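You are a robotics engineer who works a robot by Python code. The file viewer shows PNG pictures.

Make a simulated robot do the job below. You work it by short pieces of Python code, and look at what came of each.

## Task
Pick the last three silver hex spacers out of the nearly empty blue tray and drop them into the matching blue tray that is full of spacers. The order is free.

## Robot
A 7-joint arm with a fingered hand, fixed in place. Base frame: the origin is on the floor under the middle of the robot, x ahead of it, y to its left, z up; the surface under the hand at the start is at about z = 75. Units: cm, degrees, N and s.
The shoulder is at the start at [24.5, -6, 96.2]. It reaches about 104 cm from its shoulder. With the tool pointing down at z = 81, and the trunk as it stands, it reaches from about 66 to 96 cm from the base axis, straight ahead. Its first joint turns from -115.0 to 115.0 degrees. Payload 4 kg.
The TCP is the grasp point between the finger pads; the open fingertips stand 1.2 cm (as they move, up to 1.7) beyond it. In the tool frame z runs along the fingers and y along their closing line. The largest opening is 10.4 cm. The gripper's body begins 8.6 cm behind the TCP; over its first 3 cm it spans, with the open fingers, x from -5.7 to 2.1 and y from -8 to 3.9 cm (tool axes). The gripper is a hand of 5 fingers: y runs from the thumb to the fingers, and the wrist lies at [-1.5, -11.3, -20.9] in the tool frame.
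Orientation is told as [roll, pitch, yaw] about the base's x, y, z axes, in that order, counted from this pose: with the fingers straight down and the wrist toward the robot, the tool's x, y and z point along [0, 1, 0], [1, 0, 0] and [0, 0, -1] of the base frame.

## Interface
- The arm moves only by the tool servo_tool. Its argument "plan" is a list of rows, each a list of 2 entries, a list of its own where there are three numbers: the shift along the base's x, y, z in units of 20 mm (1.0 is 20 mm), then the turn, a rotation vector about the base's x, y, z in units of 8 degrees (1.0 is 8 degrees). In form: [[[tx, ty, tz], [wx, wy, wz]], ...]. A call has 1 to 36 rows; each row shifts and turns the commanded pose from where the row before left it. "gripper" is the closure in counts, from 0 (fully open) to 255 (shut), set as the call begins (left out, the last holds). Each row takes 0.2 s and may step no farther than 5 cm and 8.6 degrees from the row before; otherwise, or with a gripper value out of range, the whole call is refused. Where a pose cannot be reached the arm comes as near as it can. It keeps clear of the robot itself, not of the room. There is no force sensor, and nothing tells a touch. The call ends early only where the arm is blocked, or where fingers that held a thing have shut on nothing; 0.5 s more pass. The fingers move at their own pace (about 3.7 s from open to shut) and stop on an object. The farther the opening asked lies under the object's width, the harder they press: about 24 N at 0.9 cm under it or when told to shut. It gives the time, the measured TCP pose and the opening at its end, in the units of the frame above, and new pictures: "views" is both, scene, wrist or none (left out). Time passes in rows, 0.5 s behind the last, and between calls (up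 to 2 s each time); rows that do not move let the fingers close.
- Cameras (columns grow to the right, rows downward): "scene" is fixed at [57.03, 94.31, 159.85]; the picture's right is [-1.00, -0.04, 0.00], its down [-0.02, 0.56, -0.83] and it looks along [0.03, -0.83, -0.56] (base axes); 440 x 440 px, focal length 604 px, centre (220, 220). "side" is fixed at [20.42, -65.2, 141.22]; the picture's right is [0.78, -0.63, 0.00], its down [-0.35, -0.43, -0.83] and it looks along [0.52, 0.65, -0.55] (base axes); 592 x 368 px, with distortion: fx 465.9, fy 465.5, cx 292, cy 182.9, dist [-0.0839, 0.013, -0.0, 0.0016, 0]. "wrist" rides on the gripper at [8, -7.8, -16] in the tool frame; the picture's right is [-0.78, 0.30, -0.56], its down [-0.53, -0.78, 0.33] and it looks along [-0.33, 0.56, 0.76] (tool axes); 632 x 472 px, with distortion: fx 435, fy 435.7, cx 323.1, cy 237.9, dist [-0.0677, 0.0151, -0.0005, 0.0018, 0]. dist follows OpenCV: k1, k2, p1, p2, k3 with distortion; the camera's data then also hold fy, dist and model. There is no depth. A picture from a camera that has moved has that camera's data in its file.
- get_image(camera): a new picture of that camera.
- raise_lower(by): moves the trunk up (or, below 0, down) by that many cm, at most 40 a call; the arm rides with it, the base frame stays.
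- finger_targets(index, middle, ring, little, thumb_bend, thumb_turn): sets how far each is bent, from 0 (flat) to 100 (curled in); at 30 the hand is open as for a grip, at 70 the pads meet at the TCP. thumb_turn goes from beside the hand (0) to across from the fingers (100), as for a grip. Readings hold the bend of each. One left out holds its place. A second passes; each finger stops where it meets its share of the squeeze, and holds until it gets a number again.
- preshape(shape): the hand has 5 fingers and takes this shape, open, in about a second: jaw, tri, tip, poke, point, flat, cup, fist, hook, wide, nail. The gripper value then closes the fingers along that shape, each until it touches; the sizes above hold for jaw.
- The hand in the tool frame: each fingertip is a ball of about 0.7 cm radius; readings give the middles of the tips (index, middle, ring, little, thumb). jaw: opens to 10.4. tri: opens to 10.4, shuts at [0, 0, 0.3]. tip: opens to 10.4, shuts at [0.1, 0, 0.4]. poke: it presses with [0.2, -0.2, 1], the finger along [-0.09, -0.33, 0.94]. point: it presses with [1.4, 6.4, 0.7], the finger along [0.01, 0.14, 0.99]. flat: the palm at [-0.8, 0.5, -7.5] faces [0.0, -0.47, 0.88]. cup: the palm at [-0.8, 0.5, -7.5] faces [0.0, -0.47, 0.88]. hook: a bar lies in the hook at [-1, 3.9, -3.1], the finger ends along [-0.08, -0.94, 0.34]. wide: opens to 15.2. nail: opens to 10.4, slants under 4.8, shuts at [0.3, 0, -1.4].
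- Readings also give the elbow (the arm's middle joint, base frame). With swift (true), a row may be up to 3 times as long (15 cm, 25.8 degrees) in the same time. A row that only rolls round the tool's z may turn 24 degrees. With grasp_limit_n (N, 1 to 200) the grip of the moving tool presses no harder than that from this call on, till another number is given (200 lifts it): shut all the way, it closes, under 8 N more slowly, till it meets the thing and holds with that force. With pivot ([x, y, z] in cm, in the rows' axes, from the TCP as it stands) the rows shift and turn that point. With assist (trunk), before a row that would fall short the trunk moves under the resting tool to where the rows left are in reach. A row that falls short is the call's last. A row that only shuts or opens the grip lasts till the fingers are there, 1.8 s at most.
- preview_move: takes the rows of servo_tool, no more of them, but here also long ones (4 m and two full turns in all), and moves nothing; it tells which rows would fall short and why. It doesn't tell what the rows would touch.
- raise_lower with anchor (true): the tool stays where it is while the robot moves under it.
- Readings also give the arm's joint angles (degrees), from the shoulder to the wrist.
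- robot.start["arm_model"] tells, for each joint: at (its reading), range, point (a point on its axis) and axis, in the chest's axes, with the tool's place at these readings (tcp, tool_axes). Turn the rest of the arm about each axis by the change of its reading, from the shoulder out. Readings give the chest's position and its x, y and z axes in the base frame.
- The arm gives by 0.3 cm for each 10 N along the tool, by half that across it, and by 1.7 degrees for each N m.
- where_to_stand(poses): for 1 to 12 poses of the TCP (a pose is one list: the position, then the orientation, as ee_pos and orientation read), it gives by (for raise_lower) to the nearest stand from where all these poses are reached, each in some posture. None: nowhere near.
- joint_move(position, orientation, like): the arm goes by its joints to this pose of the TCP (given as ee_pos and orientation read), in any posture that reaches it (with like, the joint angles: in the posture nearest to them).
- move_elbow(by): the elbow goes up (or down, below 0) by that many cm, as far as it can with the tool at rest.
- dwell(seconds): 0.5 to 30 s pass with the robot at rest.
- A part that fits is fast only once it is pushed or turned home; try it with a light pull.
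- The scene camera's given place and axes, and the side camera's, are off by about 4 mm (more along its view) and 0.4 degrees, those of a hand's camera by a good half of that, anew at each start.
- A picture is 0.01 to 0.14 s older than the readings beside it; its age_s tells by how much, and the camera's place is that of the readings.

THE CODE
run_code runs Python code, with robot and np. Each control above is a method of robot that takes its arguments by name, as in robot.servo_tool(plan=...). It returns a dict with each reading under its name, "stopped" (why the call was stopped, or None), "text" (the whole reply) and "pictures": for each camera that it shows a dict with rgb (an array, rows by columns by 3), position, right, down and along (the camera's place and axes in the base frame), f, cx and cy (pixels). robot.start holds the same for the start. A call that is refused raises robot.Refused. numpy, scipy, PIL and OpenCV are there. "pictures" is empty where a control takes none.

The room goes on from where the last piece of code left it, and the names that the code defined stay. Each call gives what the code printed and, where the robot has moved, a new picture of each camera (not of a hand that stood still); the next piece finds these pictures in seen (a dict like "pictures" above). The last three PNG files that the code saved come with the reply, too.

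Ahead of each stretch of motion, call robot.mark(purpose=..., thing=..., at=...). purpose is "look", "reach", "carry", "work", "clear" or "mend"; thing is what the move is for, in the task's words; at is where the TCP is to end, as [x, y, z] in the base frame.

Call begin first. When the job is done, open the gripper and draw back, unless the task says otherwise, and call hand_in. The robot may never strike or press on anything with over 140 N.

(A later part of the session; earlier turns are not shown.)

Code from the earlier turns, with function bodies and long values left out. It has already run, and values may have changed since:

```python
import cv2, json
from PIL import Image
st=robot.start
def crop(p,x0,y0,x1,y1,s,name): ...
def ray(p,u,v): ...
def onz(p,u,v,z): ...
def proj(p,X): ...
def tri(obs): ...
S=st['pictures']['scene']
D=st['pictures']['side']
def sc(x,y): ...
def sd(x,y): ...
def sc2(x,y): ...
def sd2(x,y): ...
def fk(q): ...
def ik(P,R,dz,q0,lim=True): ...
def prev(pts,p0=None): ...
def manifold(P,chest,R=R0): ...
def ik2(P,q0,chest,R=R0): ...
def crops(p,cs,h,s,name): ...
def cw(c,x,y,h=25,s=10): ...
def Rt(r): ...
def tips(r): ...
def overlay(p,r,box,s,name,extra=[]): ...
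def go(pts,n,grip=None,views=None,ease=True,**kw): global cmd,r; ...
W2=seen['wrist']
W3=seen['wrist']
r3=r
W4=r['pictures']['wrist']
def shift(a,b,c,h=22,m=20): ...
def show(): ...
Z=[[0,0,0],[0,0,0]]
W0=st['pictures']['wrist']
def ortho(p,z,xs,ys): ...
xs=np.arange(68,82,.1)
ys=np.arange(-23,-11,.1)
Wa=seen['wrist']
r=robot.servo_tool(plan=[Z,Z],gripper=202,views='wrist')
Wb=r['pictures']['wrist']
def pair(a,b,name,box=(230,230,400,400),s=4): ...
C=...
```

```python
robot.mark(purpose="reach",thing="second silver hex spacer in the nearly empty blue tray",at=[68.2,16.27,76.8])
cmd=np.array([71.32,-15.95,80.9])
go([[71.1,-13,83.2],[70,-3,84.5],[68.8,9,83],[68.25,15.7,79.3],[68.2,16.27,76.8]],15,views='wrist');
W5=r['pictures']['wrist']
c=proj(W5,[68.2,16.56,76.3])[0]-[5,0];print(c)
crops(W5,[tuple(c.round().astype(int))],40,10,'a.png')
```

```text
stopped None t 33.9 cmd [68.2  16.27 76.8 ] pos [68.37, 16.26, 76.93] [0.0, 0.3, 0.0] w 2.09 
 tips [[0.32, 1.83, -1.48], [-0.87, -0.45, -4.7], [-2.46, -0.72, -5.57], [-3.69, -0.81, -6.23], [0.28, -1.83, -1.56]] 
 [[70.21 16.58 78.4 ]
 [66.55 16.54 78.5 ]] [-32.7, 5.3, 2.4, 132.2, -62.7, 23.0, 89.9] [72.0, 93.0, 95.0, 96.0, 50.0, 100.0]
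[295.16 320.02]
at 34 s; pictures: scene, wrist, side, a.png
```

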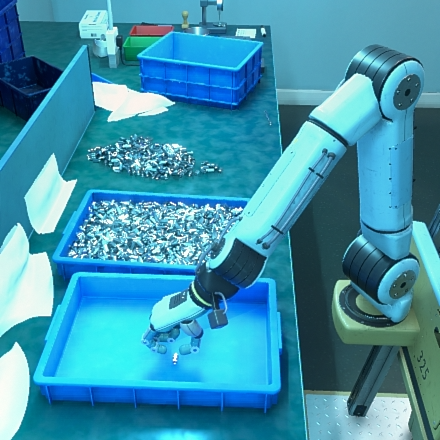

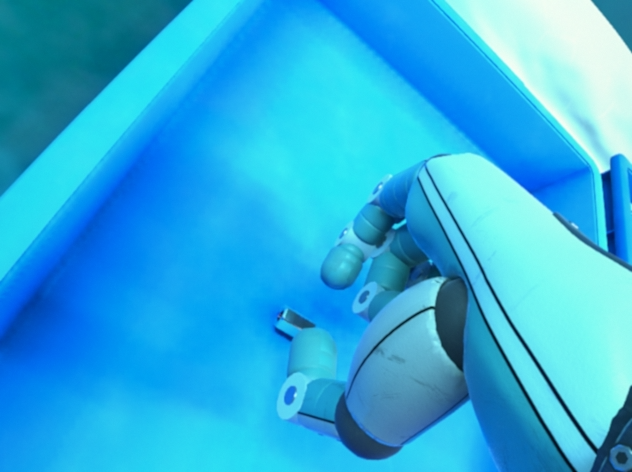

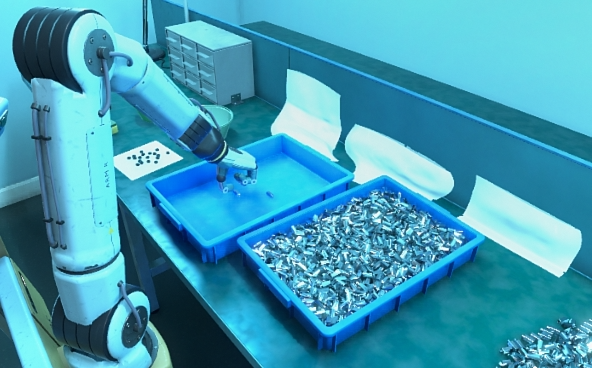

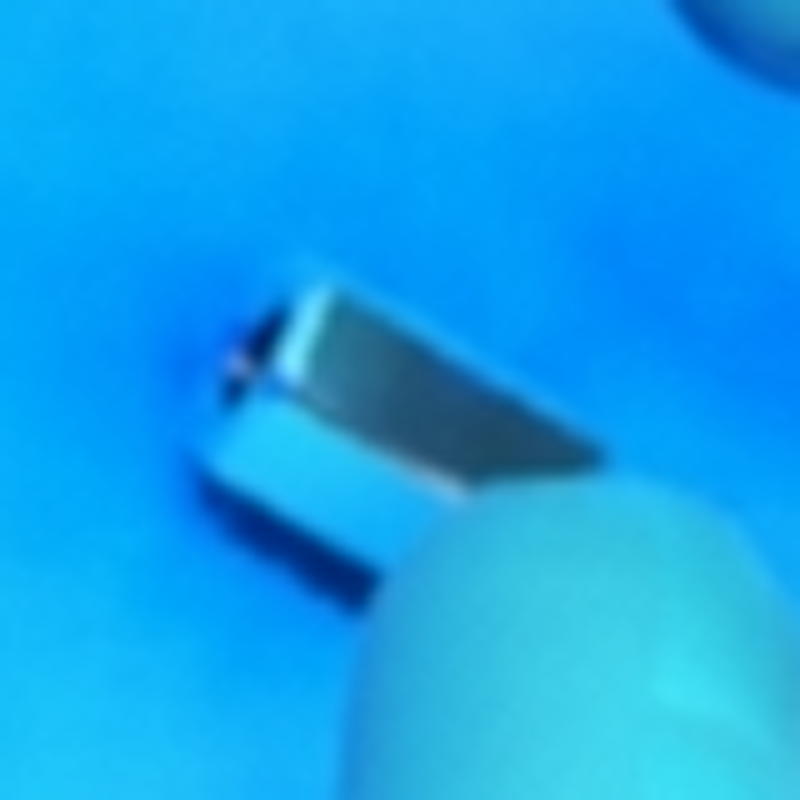

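```python
X=onz(W5,299.2+5,321.3,76.3);print(X,W5['position']-r['ee_pos'],W3['position']-r3['ee_pos'],W2['position']-[62.13, 9.96, 78.37])
cmd=np.array([68.33,16.26,76.88])
tg=[X[0],X[1]-.3,74.45]
robot.mark(purpose="reach",thing="second silver hex spacer in the nearly empty blue tray",at=[float(v) for v in tg])
go([tg],5,views='wrist');
```

```text
[68.25 16.35 76.3 ] [-7.7   8.01 16.02] [-7.91  8.11 15.93] [-7.93  8.06 15.98]
stopped None t 36.5 cmd [68.25 16.05 74.45] pos [68.38, 15.97, 74.75] [0.1, 0.2, 0.0] w 2.13 
 tips [[0.32, 1.63, -1.38], [-0.87, -0.45, -4.7], [-2.46, -0.72, -5.57], [-3.69, -0.81, -6.23], [0.28, -1.83, -1.56]] 
 [[70.01 16.29 76.12]
 [66.56 16.25 76.32]] [-33.7, 7.6, 1.0, 134.0, -72.4, 21.1, 100.1] [72.0, 93.0, 95.0, 96.0, 50.0, 100.0]
at 37 s; pictures: scene, wrist, side
```

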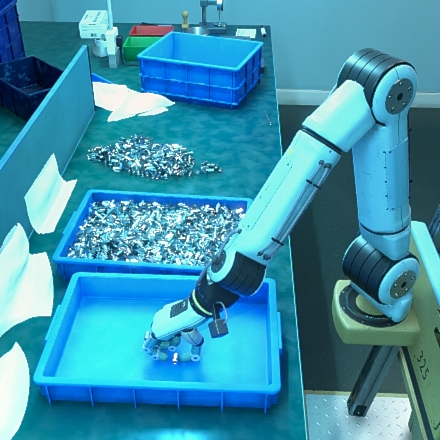

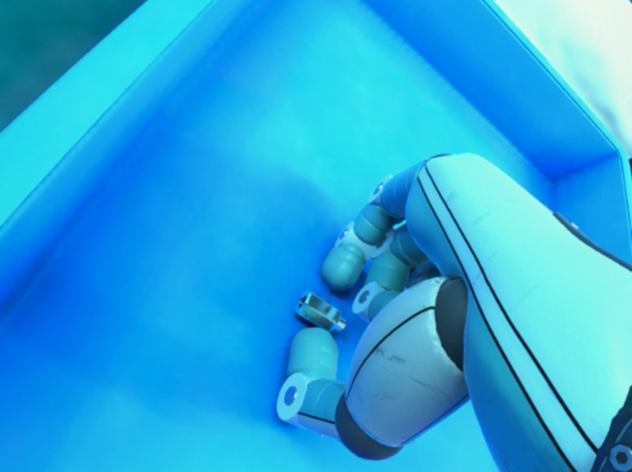

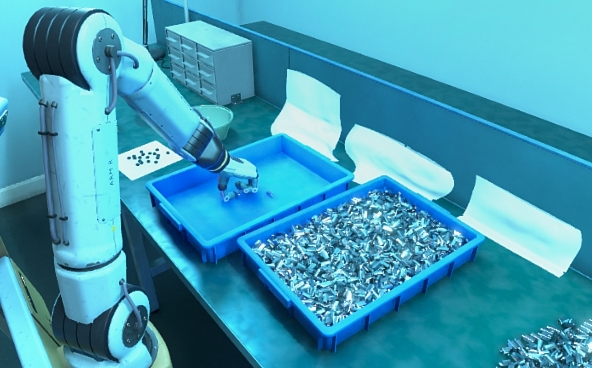

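```python
W6=seen['wrist']
pair(W4,W6,'a.png',(280,250,380,370),7)
print(fk(r['joint angles'])[0]+r['chest position'],fk([-32.7, 5.3, 2.4, 132.2, -62.7, 23.0, 89.9])[0]+r['chest position'])
overlay(seen['scene'],r,(130,310,220,400),10,'b.png')
print(shift(W5,W6,(292,397)),shift(W5,W6,(350,245),14))
```

```text
[68.25 15.91 74.86] [68.23 16.18 77.15]
(array([0.25, 0.25]), 0.85) (array([0.75, 0.5 ]), 0.94)
at 37 s; pictures: a.png, b.png
```

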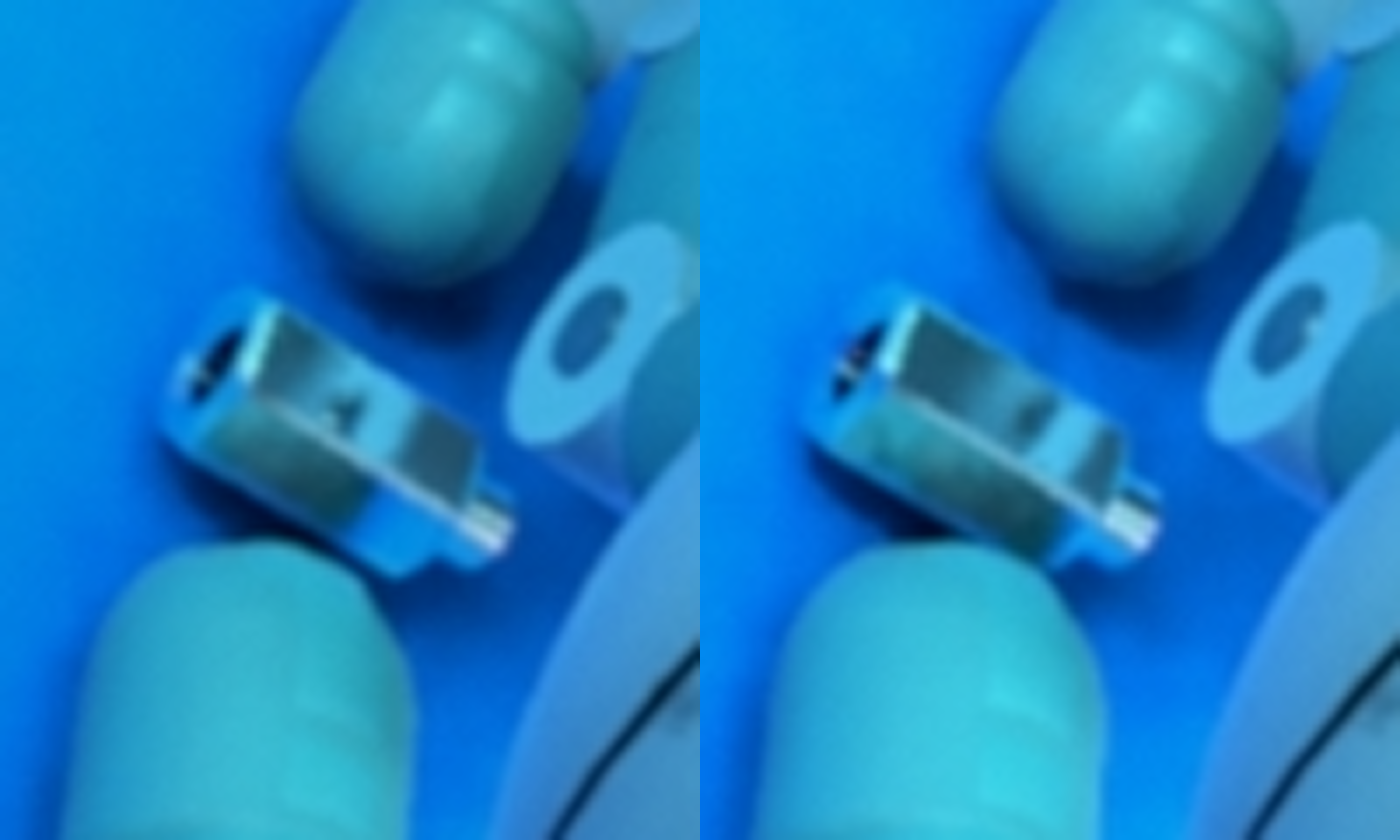

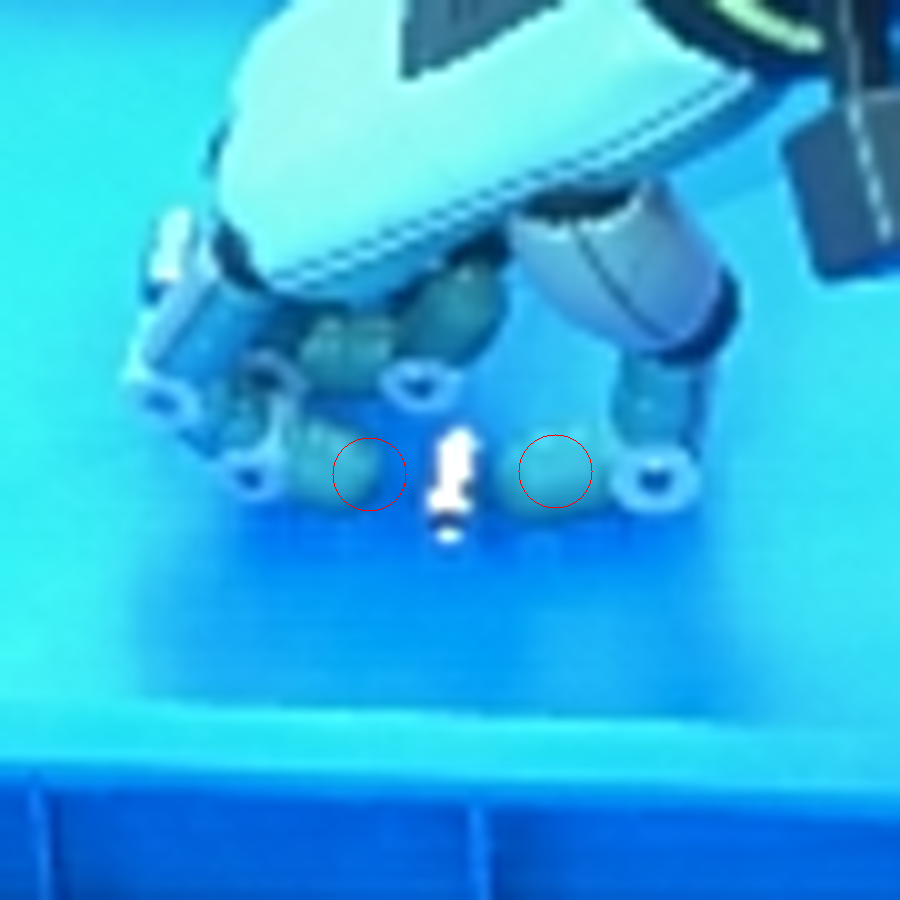

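```python
robot.mark(purpose="reach",thing="second silver hex spacer in the nearly empty blue tray",at=[68.2,16.2,74.7])
r=robot.servo_tool(plan=[[[-.06,.09,0],[0,0,0]]]+[Z]*7,gripper=255,grasp_limit_n=5);cmd=cmd+[-.12,.18,0];show()
if 0.4<r['gripper_width']<1.2:
    robot.mark(purpose="carry",thing="second silver hex spacer",at=[68.15,16.2,78.45])
    go([cmd+[0,0,4]],5,ease=False,views='wrist')
    crop(r['pictures']['wrist'],260,230,400,390,5,'a.png')
```

```text
stopped None t 39.5 cmd [68.13 16.23 74.45] pos [68.13, 16.22, 74.72] [0.1, 0.0, 0.0] w 0.81 
 tips [[0.38, 0.89, -1.51], [-0.81, -0.35, -5.45], [-2.49, -0.67, -6.39], [-3.57, -0.68, -6.92], [0.18, -1.36, -1.6]] [75.0, 99.0, 100.0, 100.0, 50.0, 100.0]
stopped None t 41.0 cmd [68.13 16.23 78.45] pos [68.14, 16.2, 78.56] [0.0, 0.3, 0.1] w 0.58 
 tips [[0.45, 0.86, -1.46], [-0.78, -0.27, -5.74], [-2.45, -0.52, -6.36], [-3.74, -0.62, -6.89], [0.25, -1.17, -1.64]] 
 [[69.01 16.65 80.02]
 [66.98 16.45 80.21]] [-32.3, 3.4, 3.0, 131.5, -57.8, 24.3, 84.7] [75.0, 100.0, 100.0, 100.0, 50.0, 100.0]
at 41 s; pictures: scene, wrist, side, a.png
```

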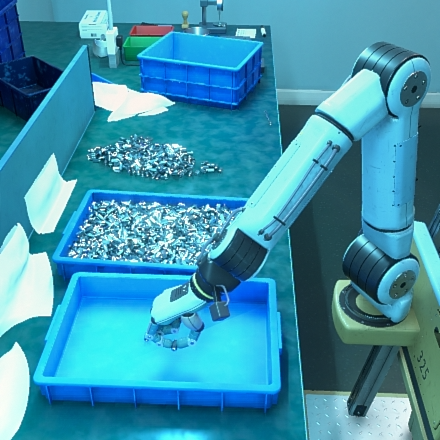

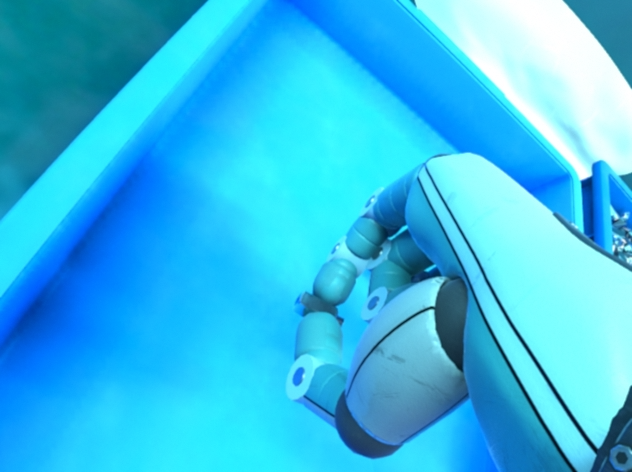

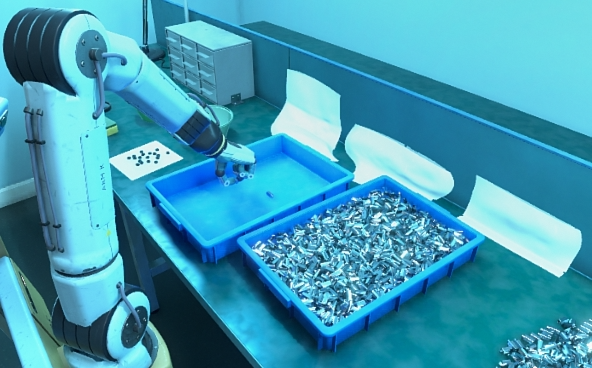

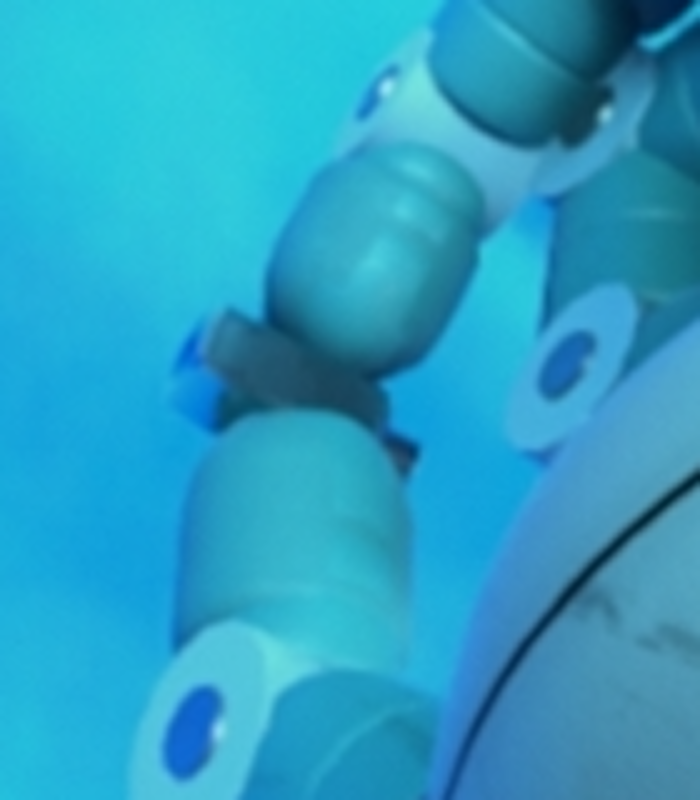

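```python
robot.mark(purpose="carry",thing="second silver hex spacer to the full blue tray",at=[75,-16,81])
go([[68.5,14.5,81.5],[70.5,4,84.6],[73.2,-7,84.8],[74.8,-14.8,83],[75,-16,81]],16,views='wrist')
Wa=r['pictures']['wrist']
if r['stopped'] is None and r['gripper_width']>0.35:
    robot.mark(purpose="clear",thing="second silver hex spacer, dropped in the full blue tray",at=[75,-16,81])
    r=robot.servo_tool(plan=[Z,Z],gripper=202,views='wrist');show()
    pair(Wa,r['pictures']['wrist'],'a.png')
```

```text
stopped None t 45.6 cmd [ 75. -16.  81.] pos [74.72, -15.98, 80.99] [-0.3, -0.1, 0.1] w 0.62 
 tips [[0.45, 0.86, -1.46], [-0.78, -0.27, -5.74], [-2.45, -0.52, -6.36], [-3.74, -0.62, -6.89], [0.28, -1.21, -1.53]] 
 [[ 75.58 -15.52  82.45]
 [ 73.51 -15.69  82.52]] [-26.7, 4.9, -46.1, 126.9, 47.1, 19.6, -59.1] [75.0, 100.0, 100.0, 100.0, 50.0, 100.0]
stopped None t 48.0 cmd [ 75. -16.  81.] pos [74.72, -15.97, 81.0] [-0.3, -0.1, 0.1] w 2.18 
 tips [[0.26, 1.81, -1.32], [-0.8, -0.39, -4.84], [-2.47, -0.7, -5.6], [-3.59, -0.81, -6.26], [0.27, -1.85, -1.52]] [72.0, 93.0, 95.0, 97.0, 50.0, 100.0]
at 48 s; pictures: scene, wrist, side, a.png
```

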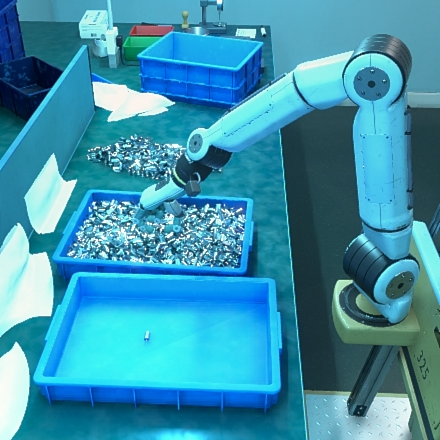

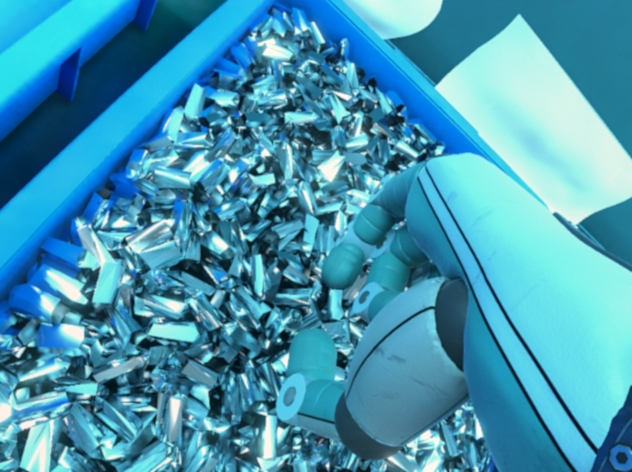

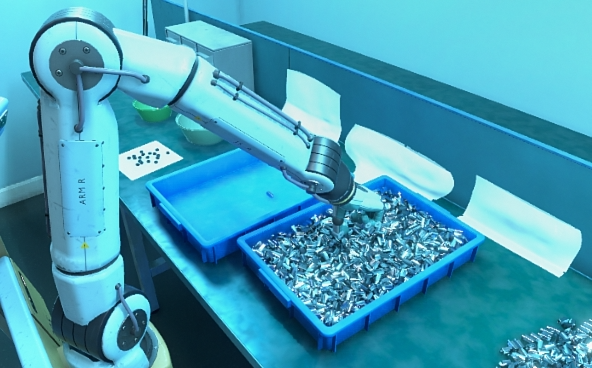

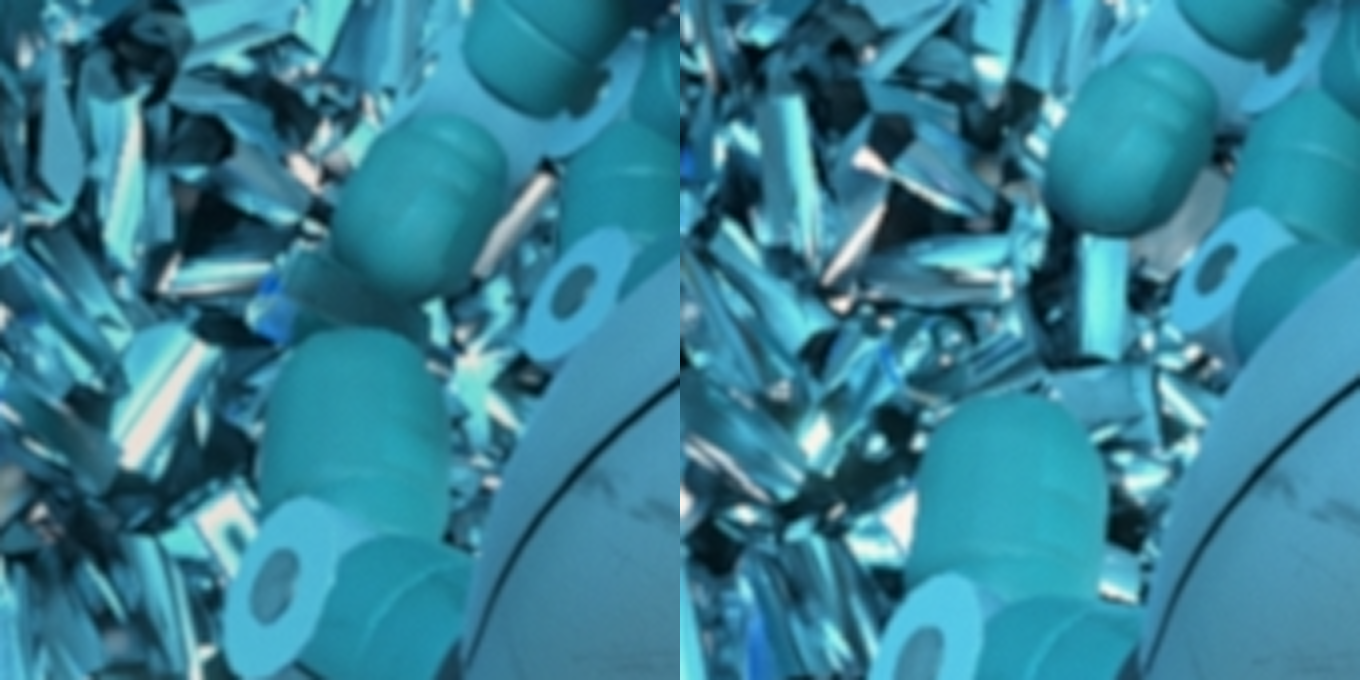

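```python
robot.mark(purpose="reach",thing="third silver hex spacer in the nearly empty blue tray",at=[74.25,10.65,76.8])
cmd=np.array([74.95,-16,81.0])
go([[74.9,-13.5,83.2],[74.7,-4,84.5],[74.4,5.5,83],[74.25,10.2,79.3],[74.25,10.65,76.8]],14,views='wrist');
W7=r['pictures']['wrist']
pair(W5,W7,'a.png',(255,280,335,360),8)
print(shift(W5,W7,(287,320),9,12))
```

```text
stopped None t 53.2 cmd [74.25 10.65 76.8 ] pos [74.32, 10.57, 76.82] [0.1, 0.1, 0.1] w 2.18 
 tips [[0.26, 1.81, -1.32], [-0.8, -0.39, -4.84], [-2.47, -0.7, -5.6], [-3.66, -0.83, -6.17], [0.27, -1.85, -1.52]] 
 [[76.13 10.83 78.14]
 [72.47 10.83 78.34]] [-48.1, 9.2, -27.4, 128.7, -47.2, 12.2, 66.0] [72.0, 93.0, 95.0, 96.0, 50.0, 100.0]
(array([-3.75, -2.25]), 0.88)
at 54 s; pictures: scene, wrist, side, a.png
```

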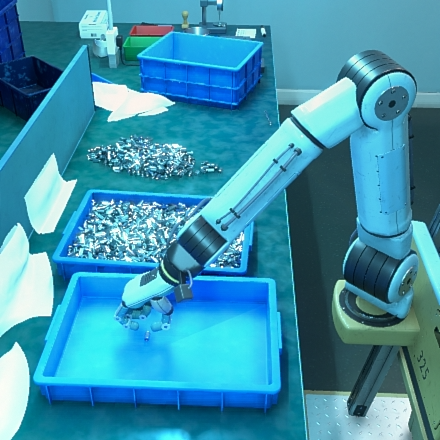

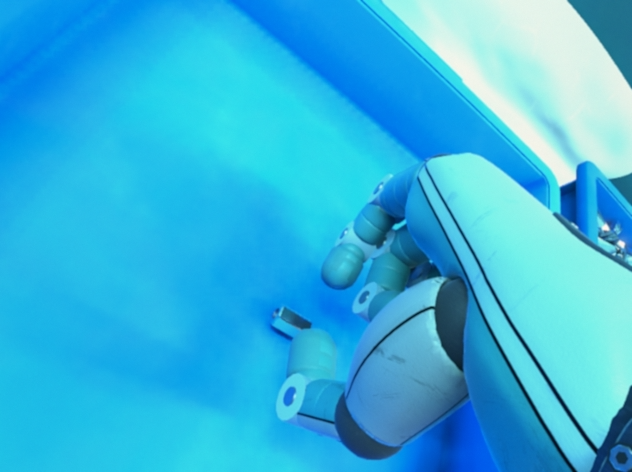

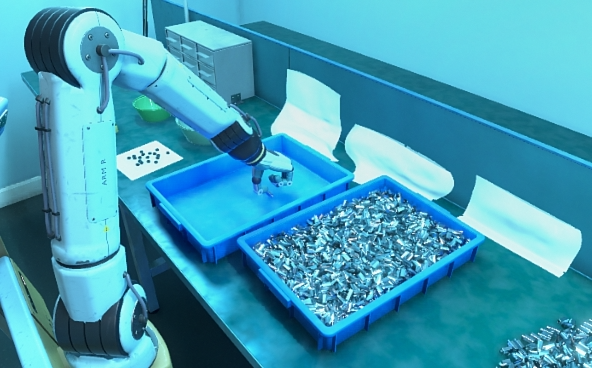

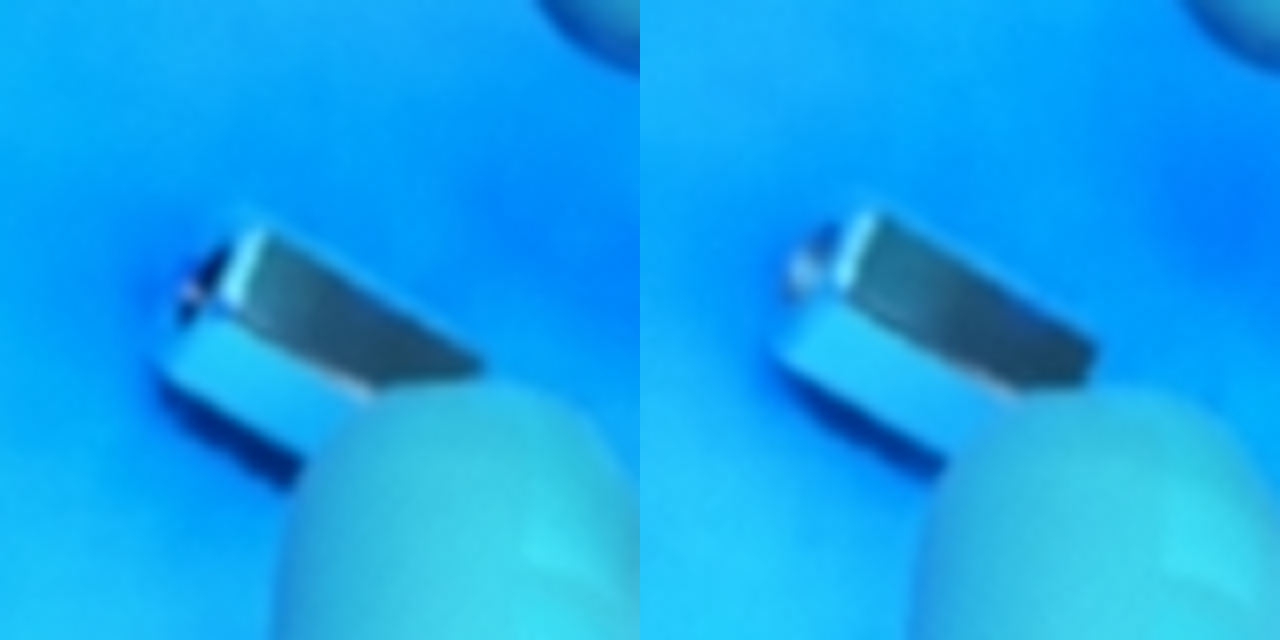

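```python
tg=cmd+[-.17,.25,-2.35]
robot.mark(purpose="reach",thing="third silver hex spacer in the nearly empty blue tray",at=[float(v) for v in tg])
go([tg],5,views='wrist');
pair(W4,r['pictures']['wrist'],'a.png',(280,250,380,370),6)
print(fk(r['joint angles'])[0]+r['chest position'])
```

```text
stopped None t 55.9 cmd [74.08 10.9  74.45] pos [74.04, 10.76, 74.63] [0.2, 0.0, 0.1] w 2.24 
 tips [[0.28, 1.86, -1.45], [-0.8, -0.39, -4.84], [-2.47, -0.7, -5.6], [-3.66, -0.83, -6.17], [0.27, -1.85, -1.52]] 
 [[75.9  11.04 76.08]
 [72.19 11.02 76.15]] [-56.3, 12.7, -36.6, 130.3, -50.9, 7.5, 71.5] [72.0, 93.0, 95.0, 96.0, 50.0, 100.0]
[74.1  10.78 74.73]
at 56 s; pictures: scene, wrist, side, a.png
```

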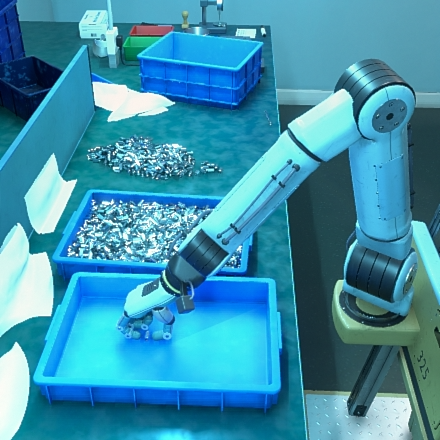

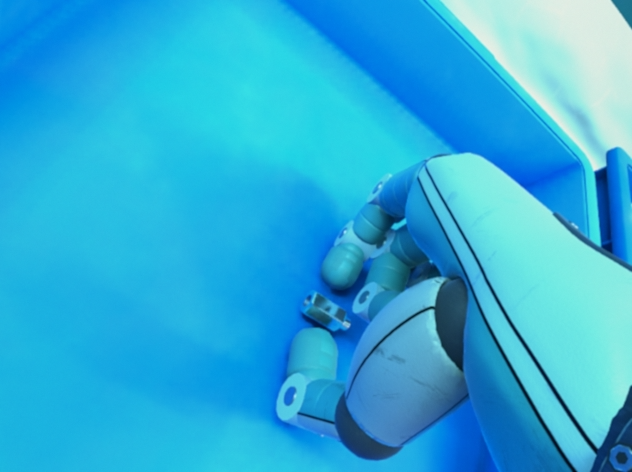

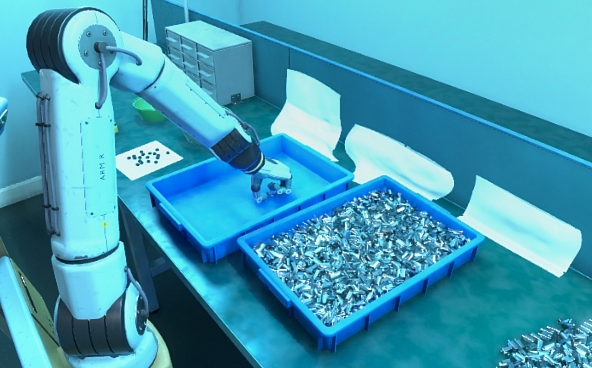

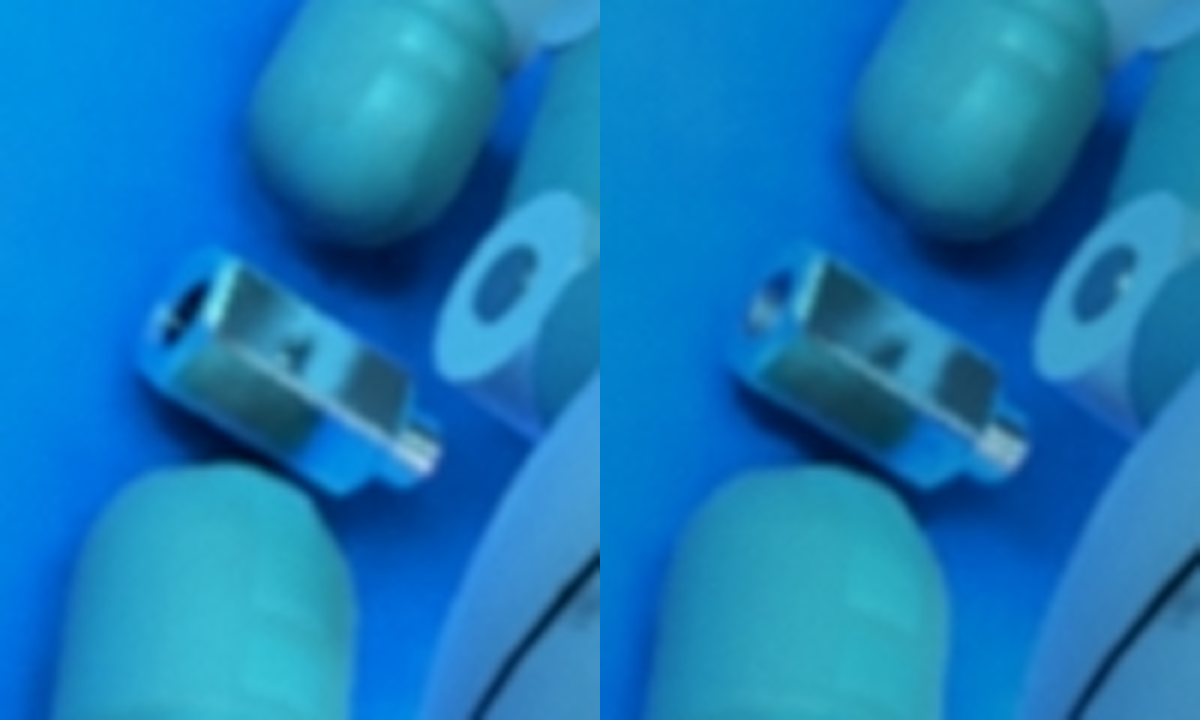

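```python
robot.mark(purpose="reach",thing="third silver hex spacer in the nearly empty blue tray",at=[74.05,10.8,74.6])
r=robot.servo_tool(plan=[Z,Z,Z],gripper=255,grasp_limit_n=5);show()
if 0.4<r['gripper_width']<1.2:
    robot.mark(purpose="carry",thing="third silver hex spacer",at=[74.1,10.9,78.45])
    go([cmd+[0,0,4]],5,ease=False,views='wrist')
    crop(r['pictures']['wrist'],260,230,400,390,5,'a.png')
```

```text
stopped None t 59.1 cmd [74.08 10.9  74.45] pos [74.07, 10.78, 74.62] [0.2, -0.2, 0.2] w 0.82 
 tips [[0.44, 0.94, -1.46], [-0.8, -0.27, -5.62], [-2.53, -0.79, -6.25], [-3.73, -0.68, -6.83], [0.31, -1.34, -1.61]] [75.0, 99.0, 100.0, 100.0, 50.0, 100.0]
stopped None t 61.0 cmd [74.08 10.9  78.45] pos [74.16, 10.81, 78.43] [0.1, 0.1, 0.1] w 0.46 
 tips [[0.42, 0.73, -1.31], [-0.76, -0.32, -5.72], [-2.42, -0.51, -6.35], [-3.72, -0.61, -6.92], [0.29, -1.18, -1.49]] 
 [[74.89 11.23 79.74]
 [72.98 11.1  79.92]] [-49.9, 7.4, -28.5, 127.8, -42.3, 14.7, 60.9] [75.0, 100.0, 100.0, 100.0, 50.0, 100.0]
at 61 s; pictures: scene, wrist, side, a.png
```

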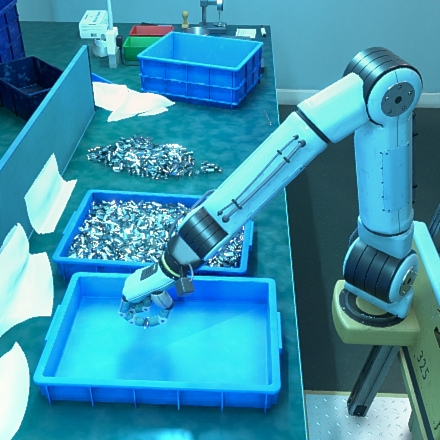

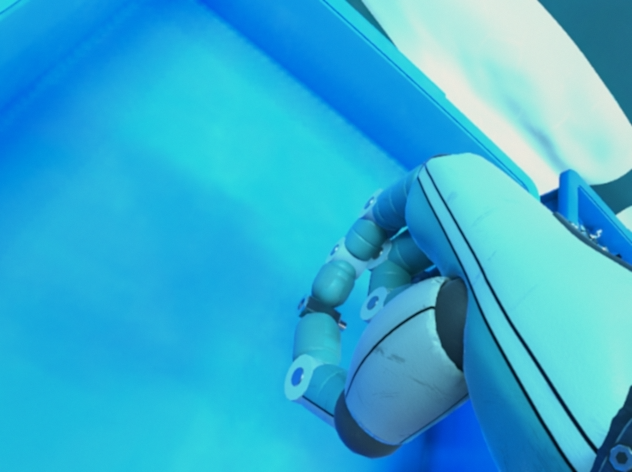

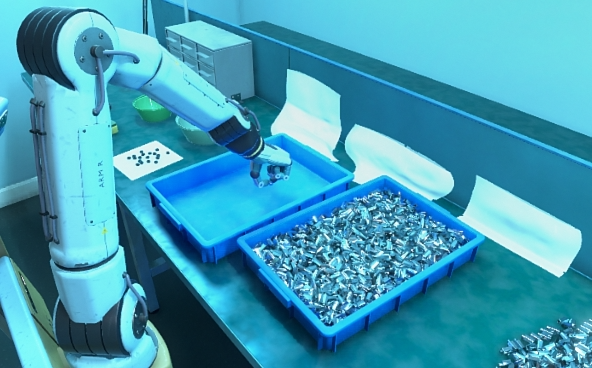

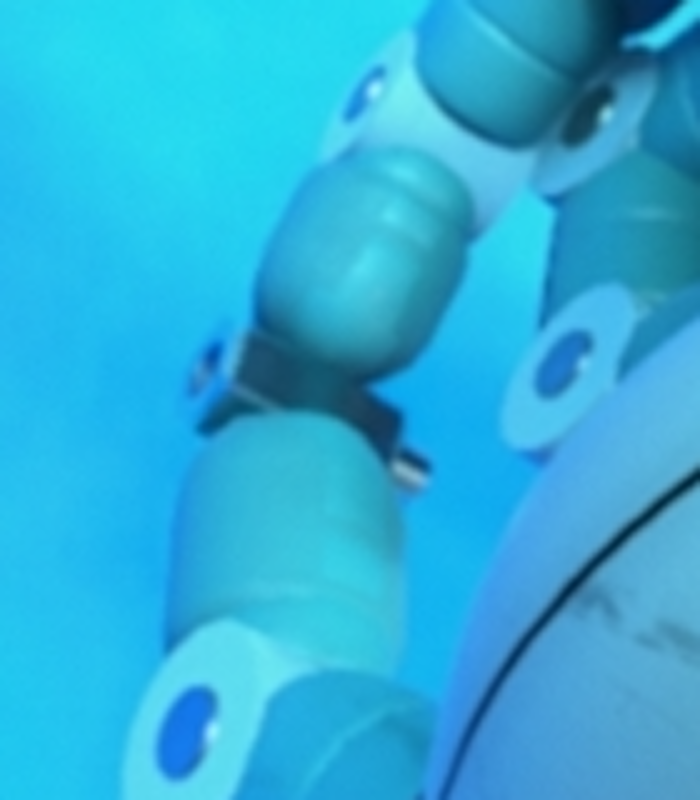

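```python
robot.mark(purpose="carry",thing="third silver hex spacer to the full blue tray",at=[78.5,-16,81])
go([[74.3,9.7,81.7],[75.5,2.5,84.6],[77.1,-7.5,84.8],[78.3,-14.8,83],[78.5,-16,81]],15,views='wrist')
Wa=r['pictures']['wrist']
if r['stopped'] is None and r['gripper_width']>0.3:
    robot.mark(purpose="clear",thing="third silver hex spacer, dropped in the full blue tray",at=[78.5,-16,81])
    r=robot.servo_tool(plan=[Z,Z],gripper=202,views='wrist');show()
    pair(Wa,r['pictures']['wrist'],'a.png')
```

```text
stopped None t 66.6 cmd [ 78.5 -16.   81. ] pos [78.48, -16.19, 80.93] [0.1, 0.1, 0.1] w 0.46 
 tips [[0.4, 0.82, -1.39], [-0.76, -0.32, -5.72], [-2.42, -0.51, -6.35], [-3.72, -0.61, -6.92], [0.29, -1.18, -1.49]] 
 [[ 79.3  -15.79  82.32]
 [ 77.3  -15.9   82.42]] [-10.2, 8.9, -29.0, 121.3, 45.9, 20.7, -56.4] [75.0, 100.0, 100.0, 100.0, 50.0, 100.0]
stopped None t 68.7 cmd [ 78.5 -16.   81. ] pos [78.47, -16.14, 80.9] [0.1, 0.1, 0.1] w 2.14 
 tips [[0.31, 1.81, -1.31], [-0.8, -0.38, -4.79], [-2.59, -0.65, -5.55], [-3.61, -0.78, -6.25], [0.25, -1.86, -1.49]] [72.0, 93.0, 95.0, 96.0, 50.0, 100.0]
at 69 s; pictures: scene, wrist, side, a.png
```

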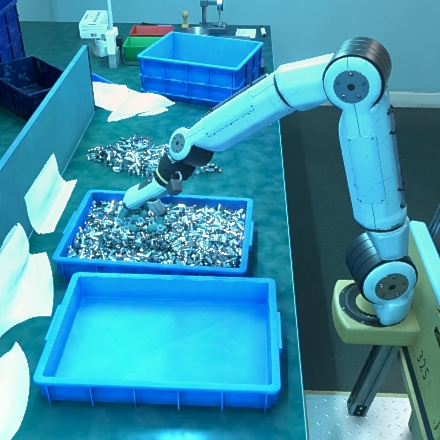

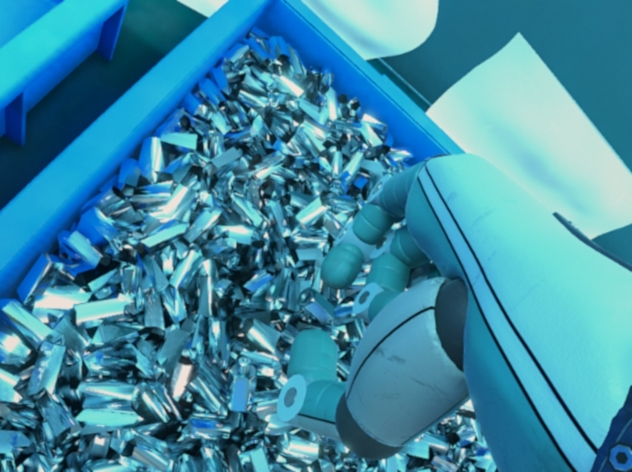

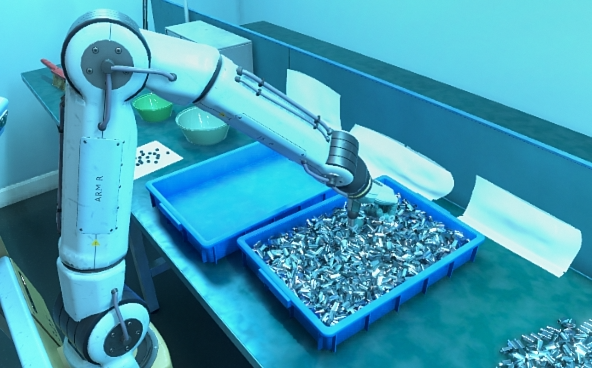

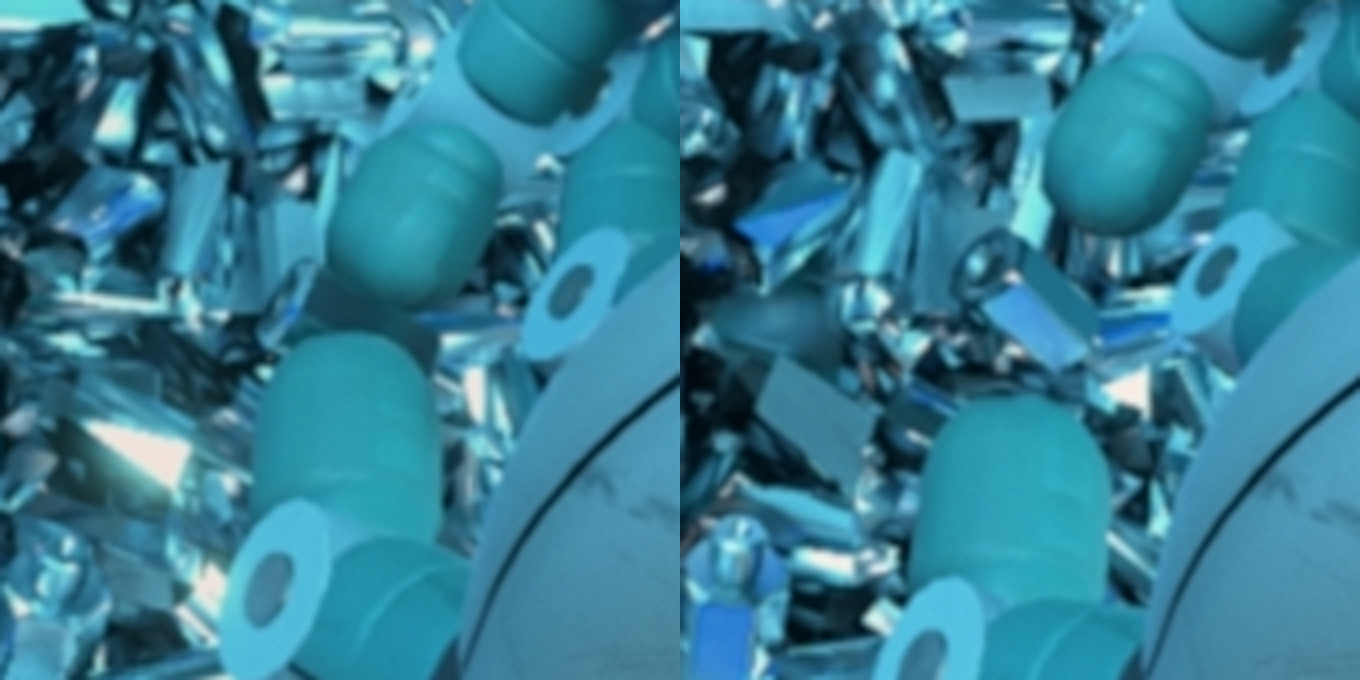

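```python
robot.mark(purpose="clear",thing="full blue tray",at=[75,-18,98])
go([[78.3,-16.1,86],[75,-18,98]],13,grip=0,views='both');
Sf=r['pictures']['scene'];Df=robot.get_image(camera='side')['pictures']['side']
pair(S,Sf,'a.png',(10,120,310,430),3)
pair(D,Df,'b.png',(130,120,520,368),2)
crop(r['pictures']['wrist'],100,200,400,472,4,'c.png')
```

```text
stopped None t 73.2 cmd [ 75. -18.  98.] pos [75.04, -18.07, 98.0] [0.1, 0.1, 0.1] w 9.12 
 tips [[-0.06, 5.79, 0.19], [-0.8, -0.38, -4.79], [-2.59, -0.65, -5.55], [-3.61, -0.78, -6.25], [-0.03, -5.99, 0.1]] 
 [[ 80.83 -18.12  97.8 ]
 [ 69.05 -18.11  97.91]] [-15.0, -4.6, -33.2, 107.1, 13.4, 42.1, -26.1] [31.0, 93.0, 95.0, 96.0, 34.0, 97.0]
at 74 s; pictures: scene, wrist, side, a.png, b.png, c.png
```

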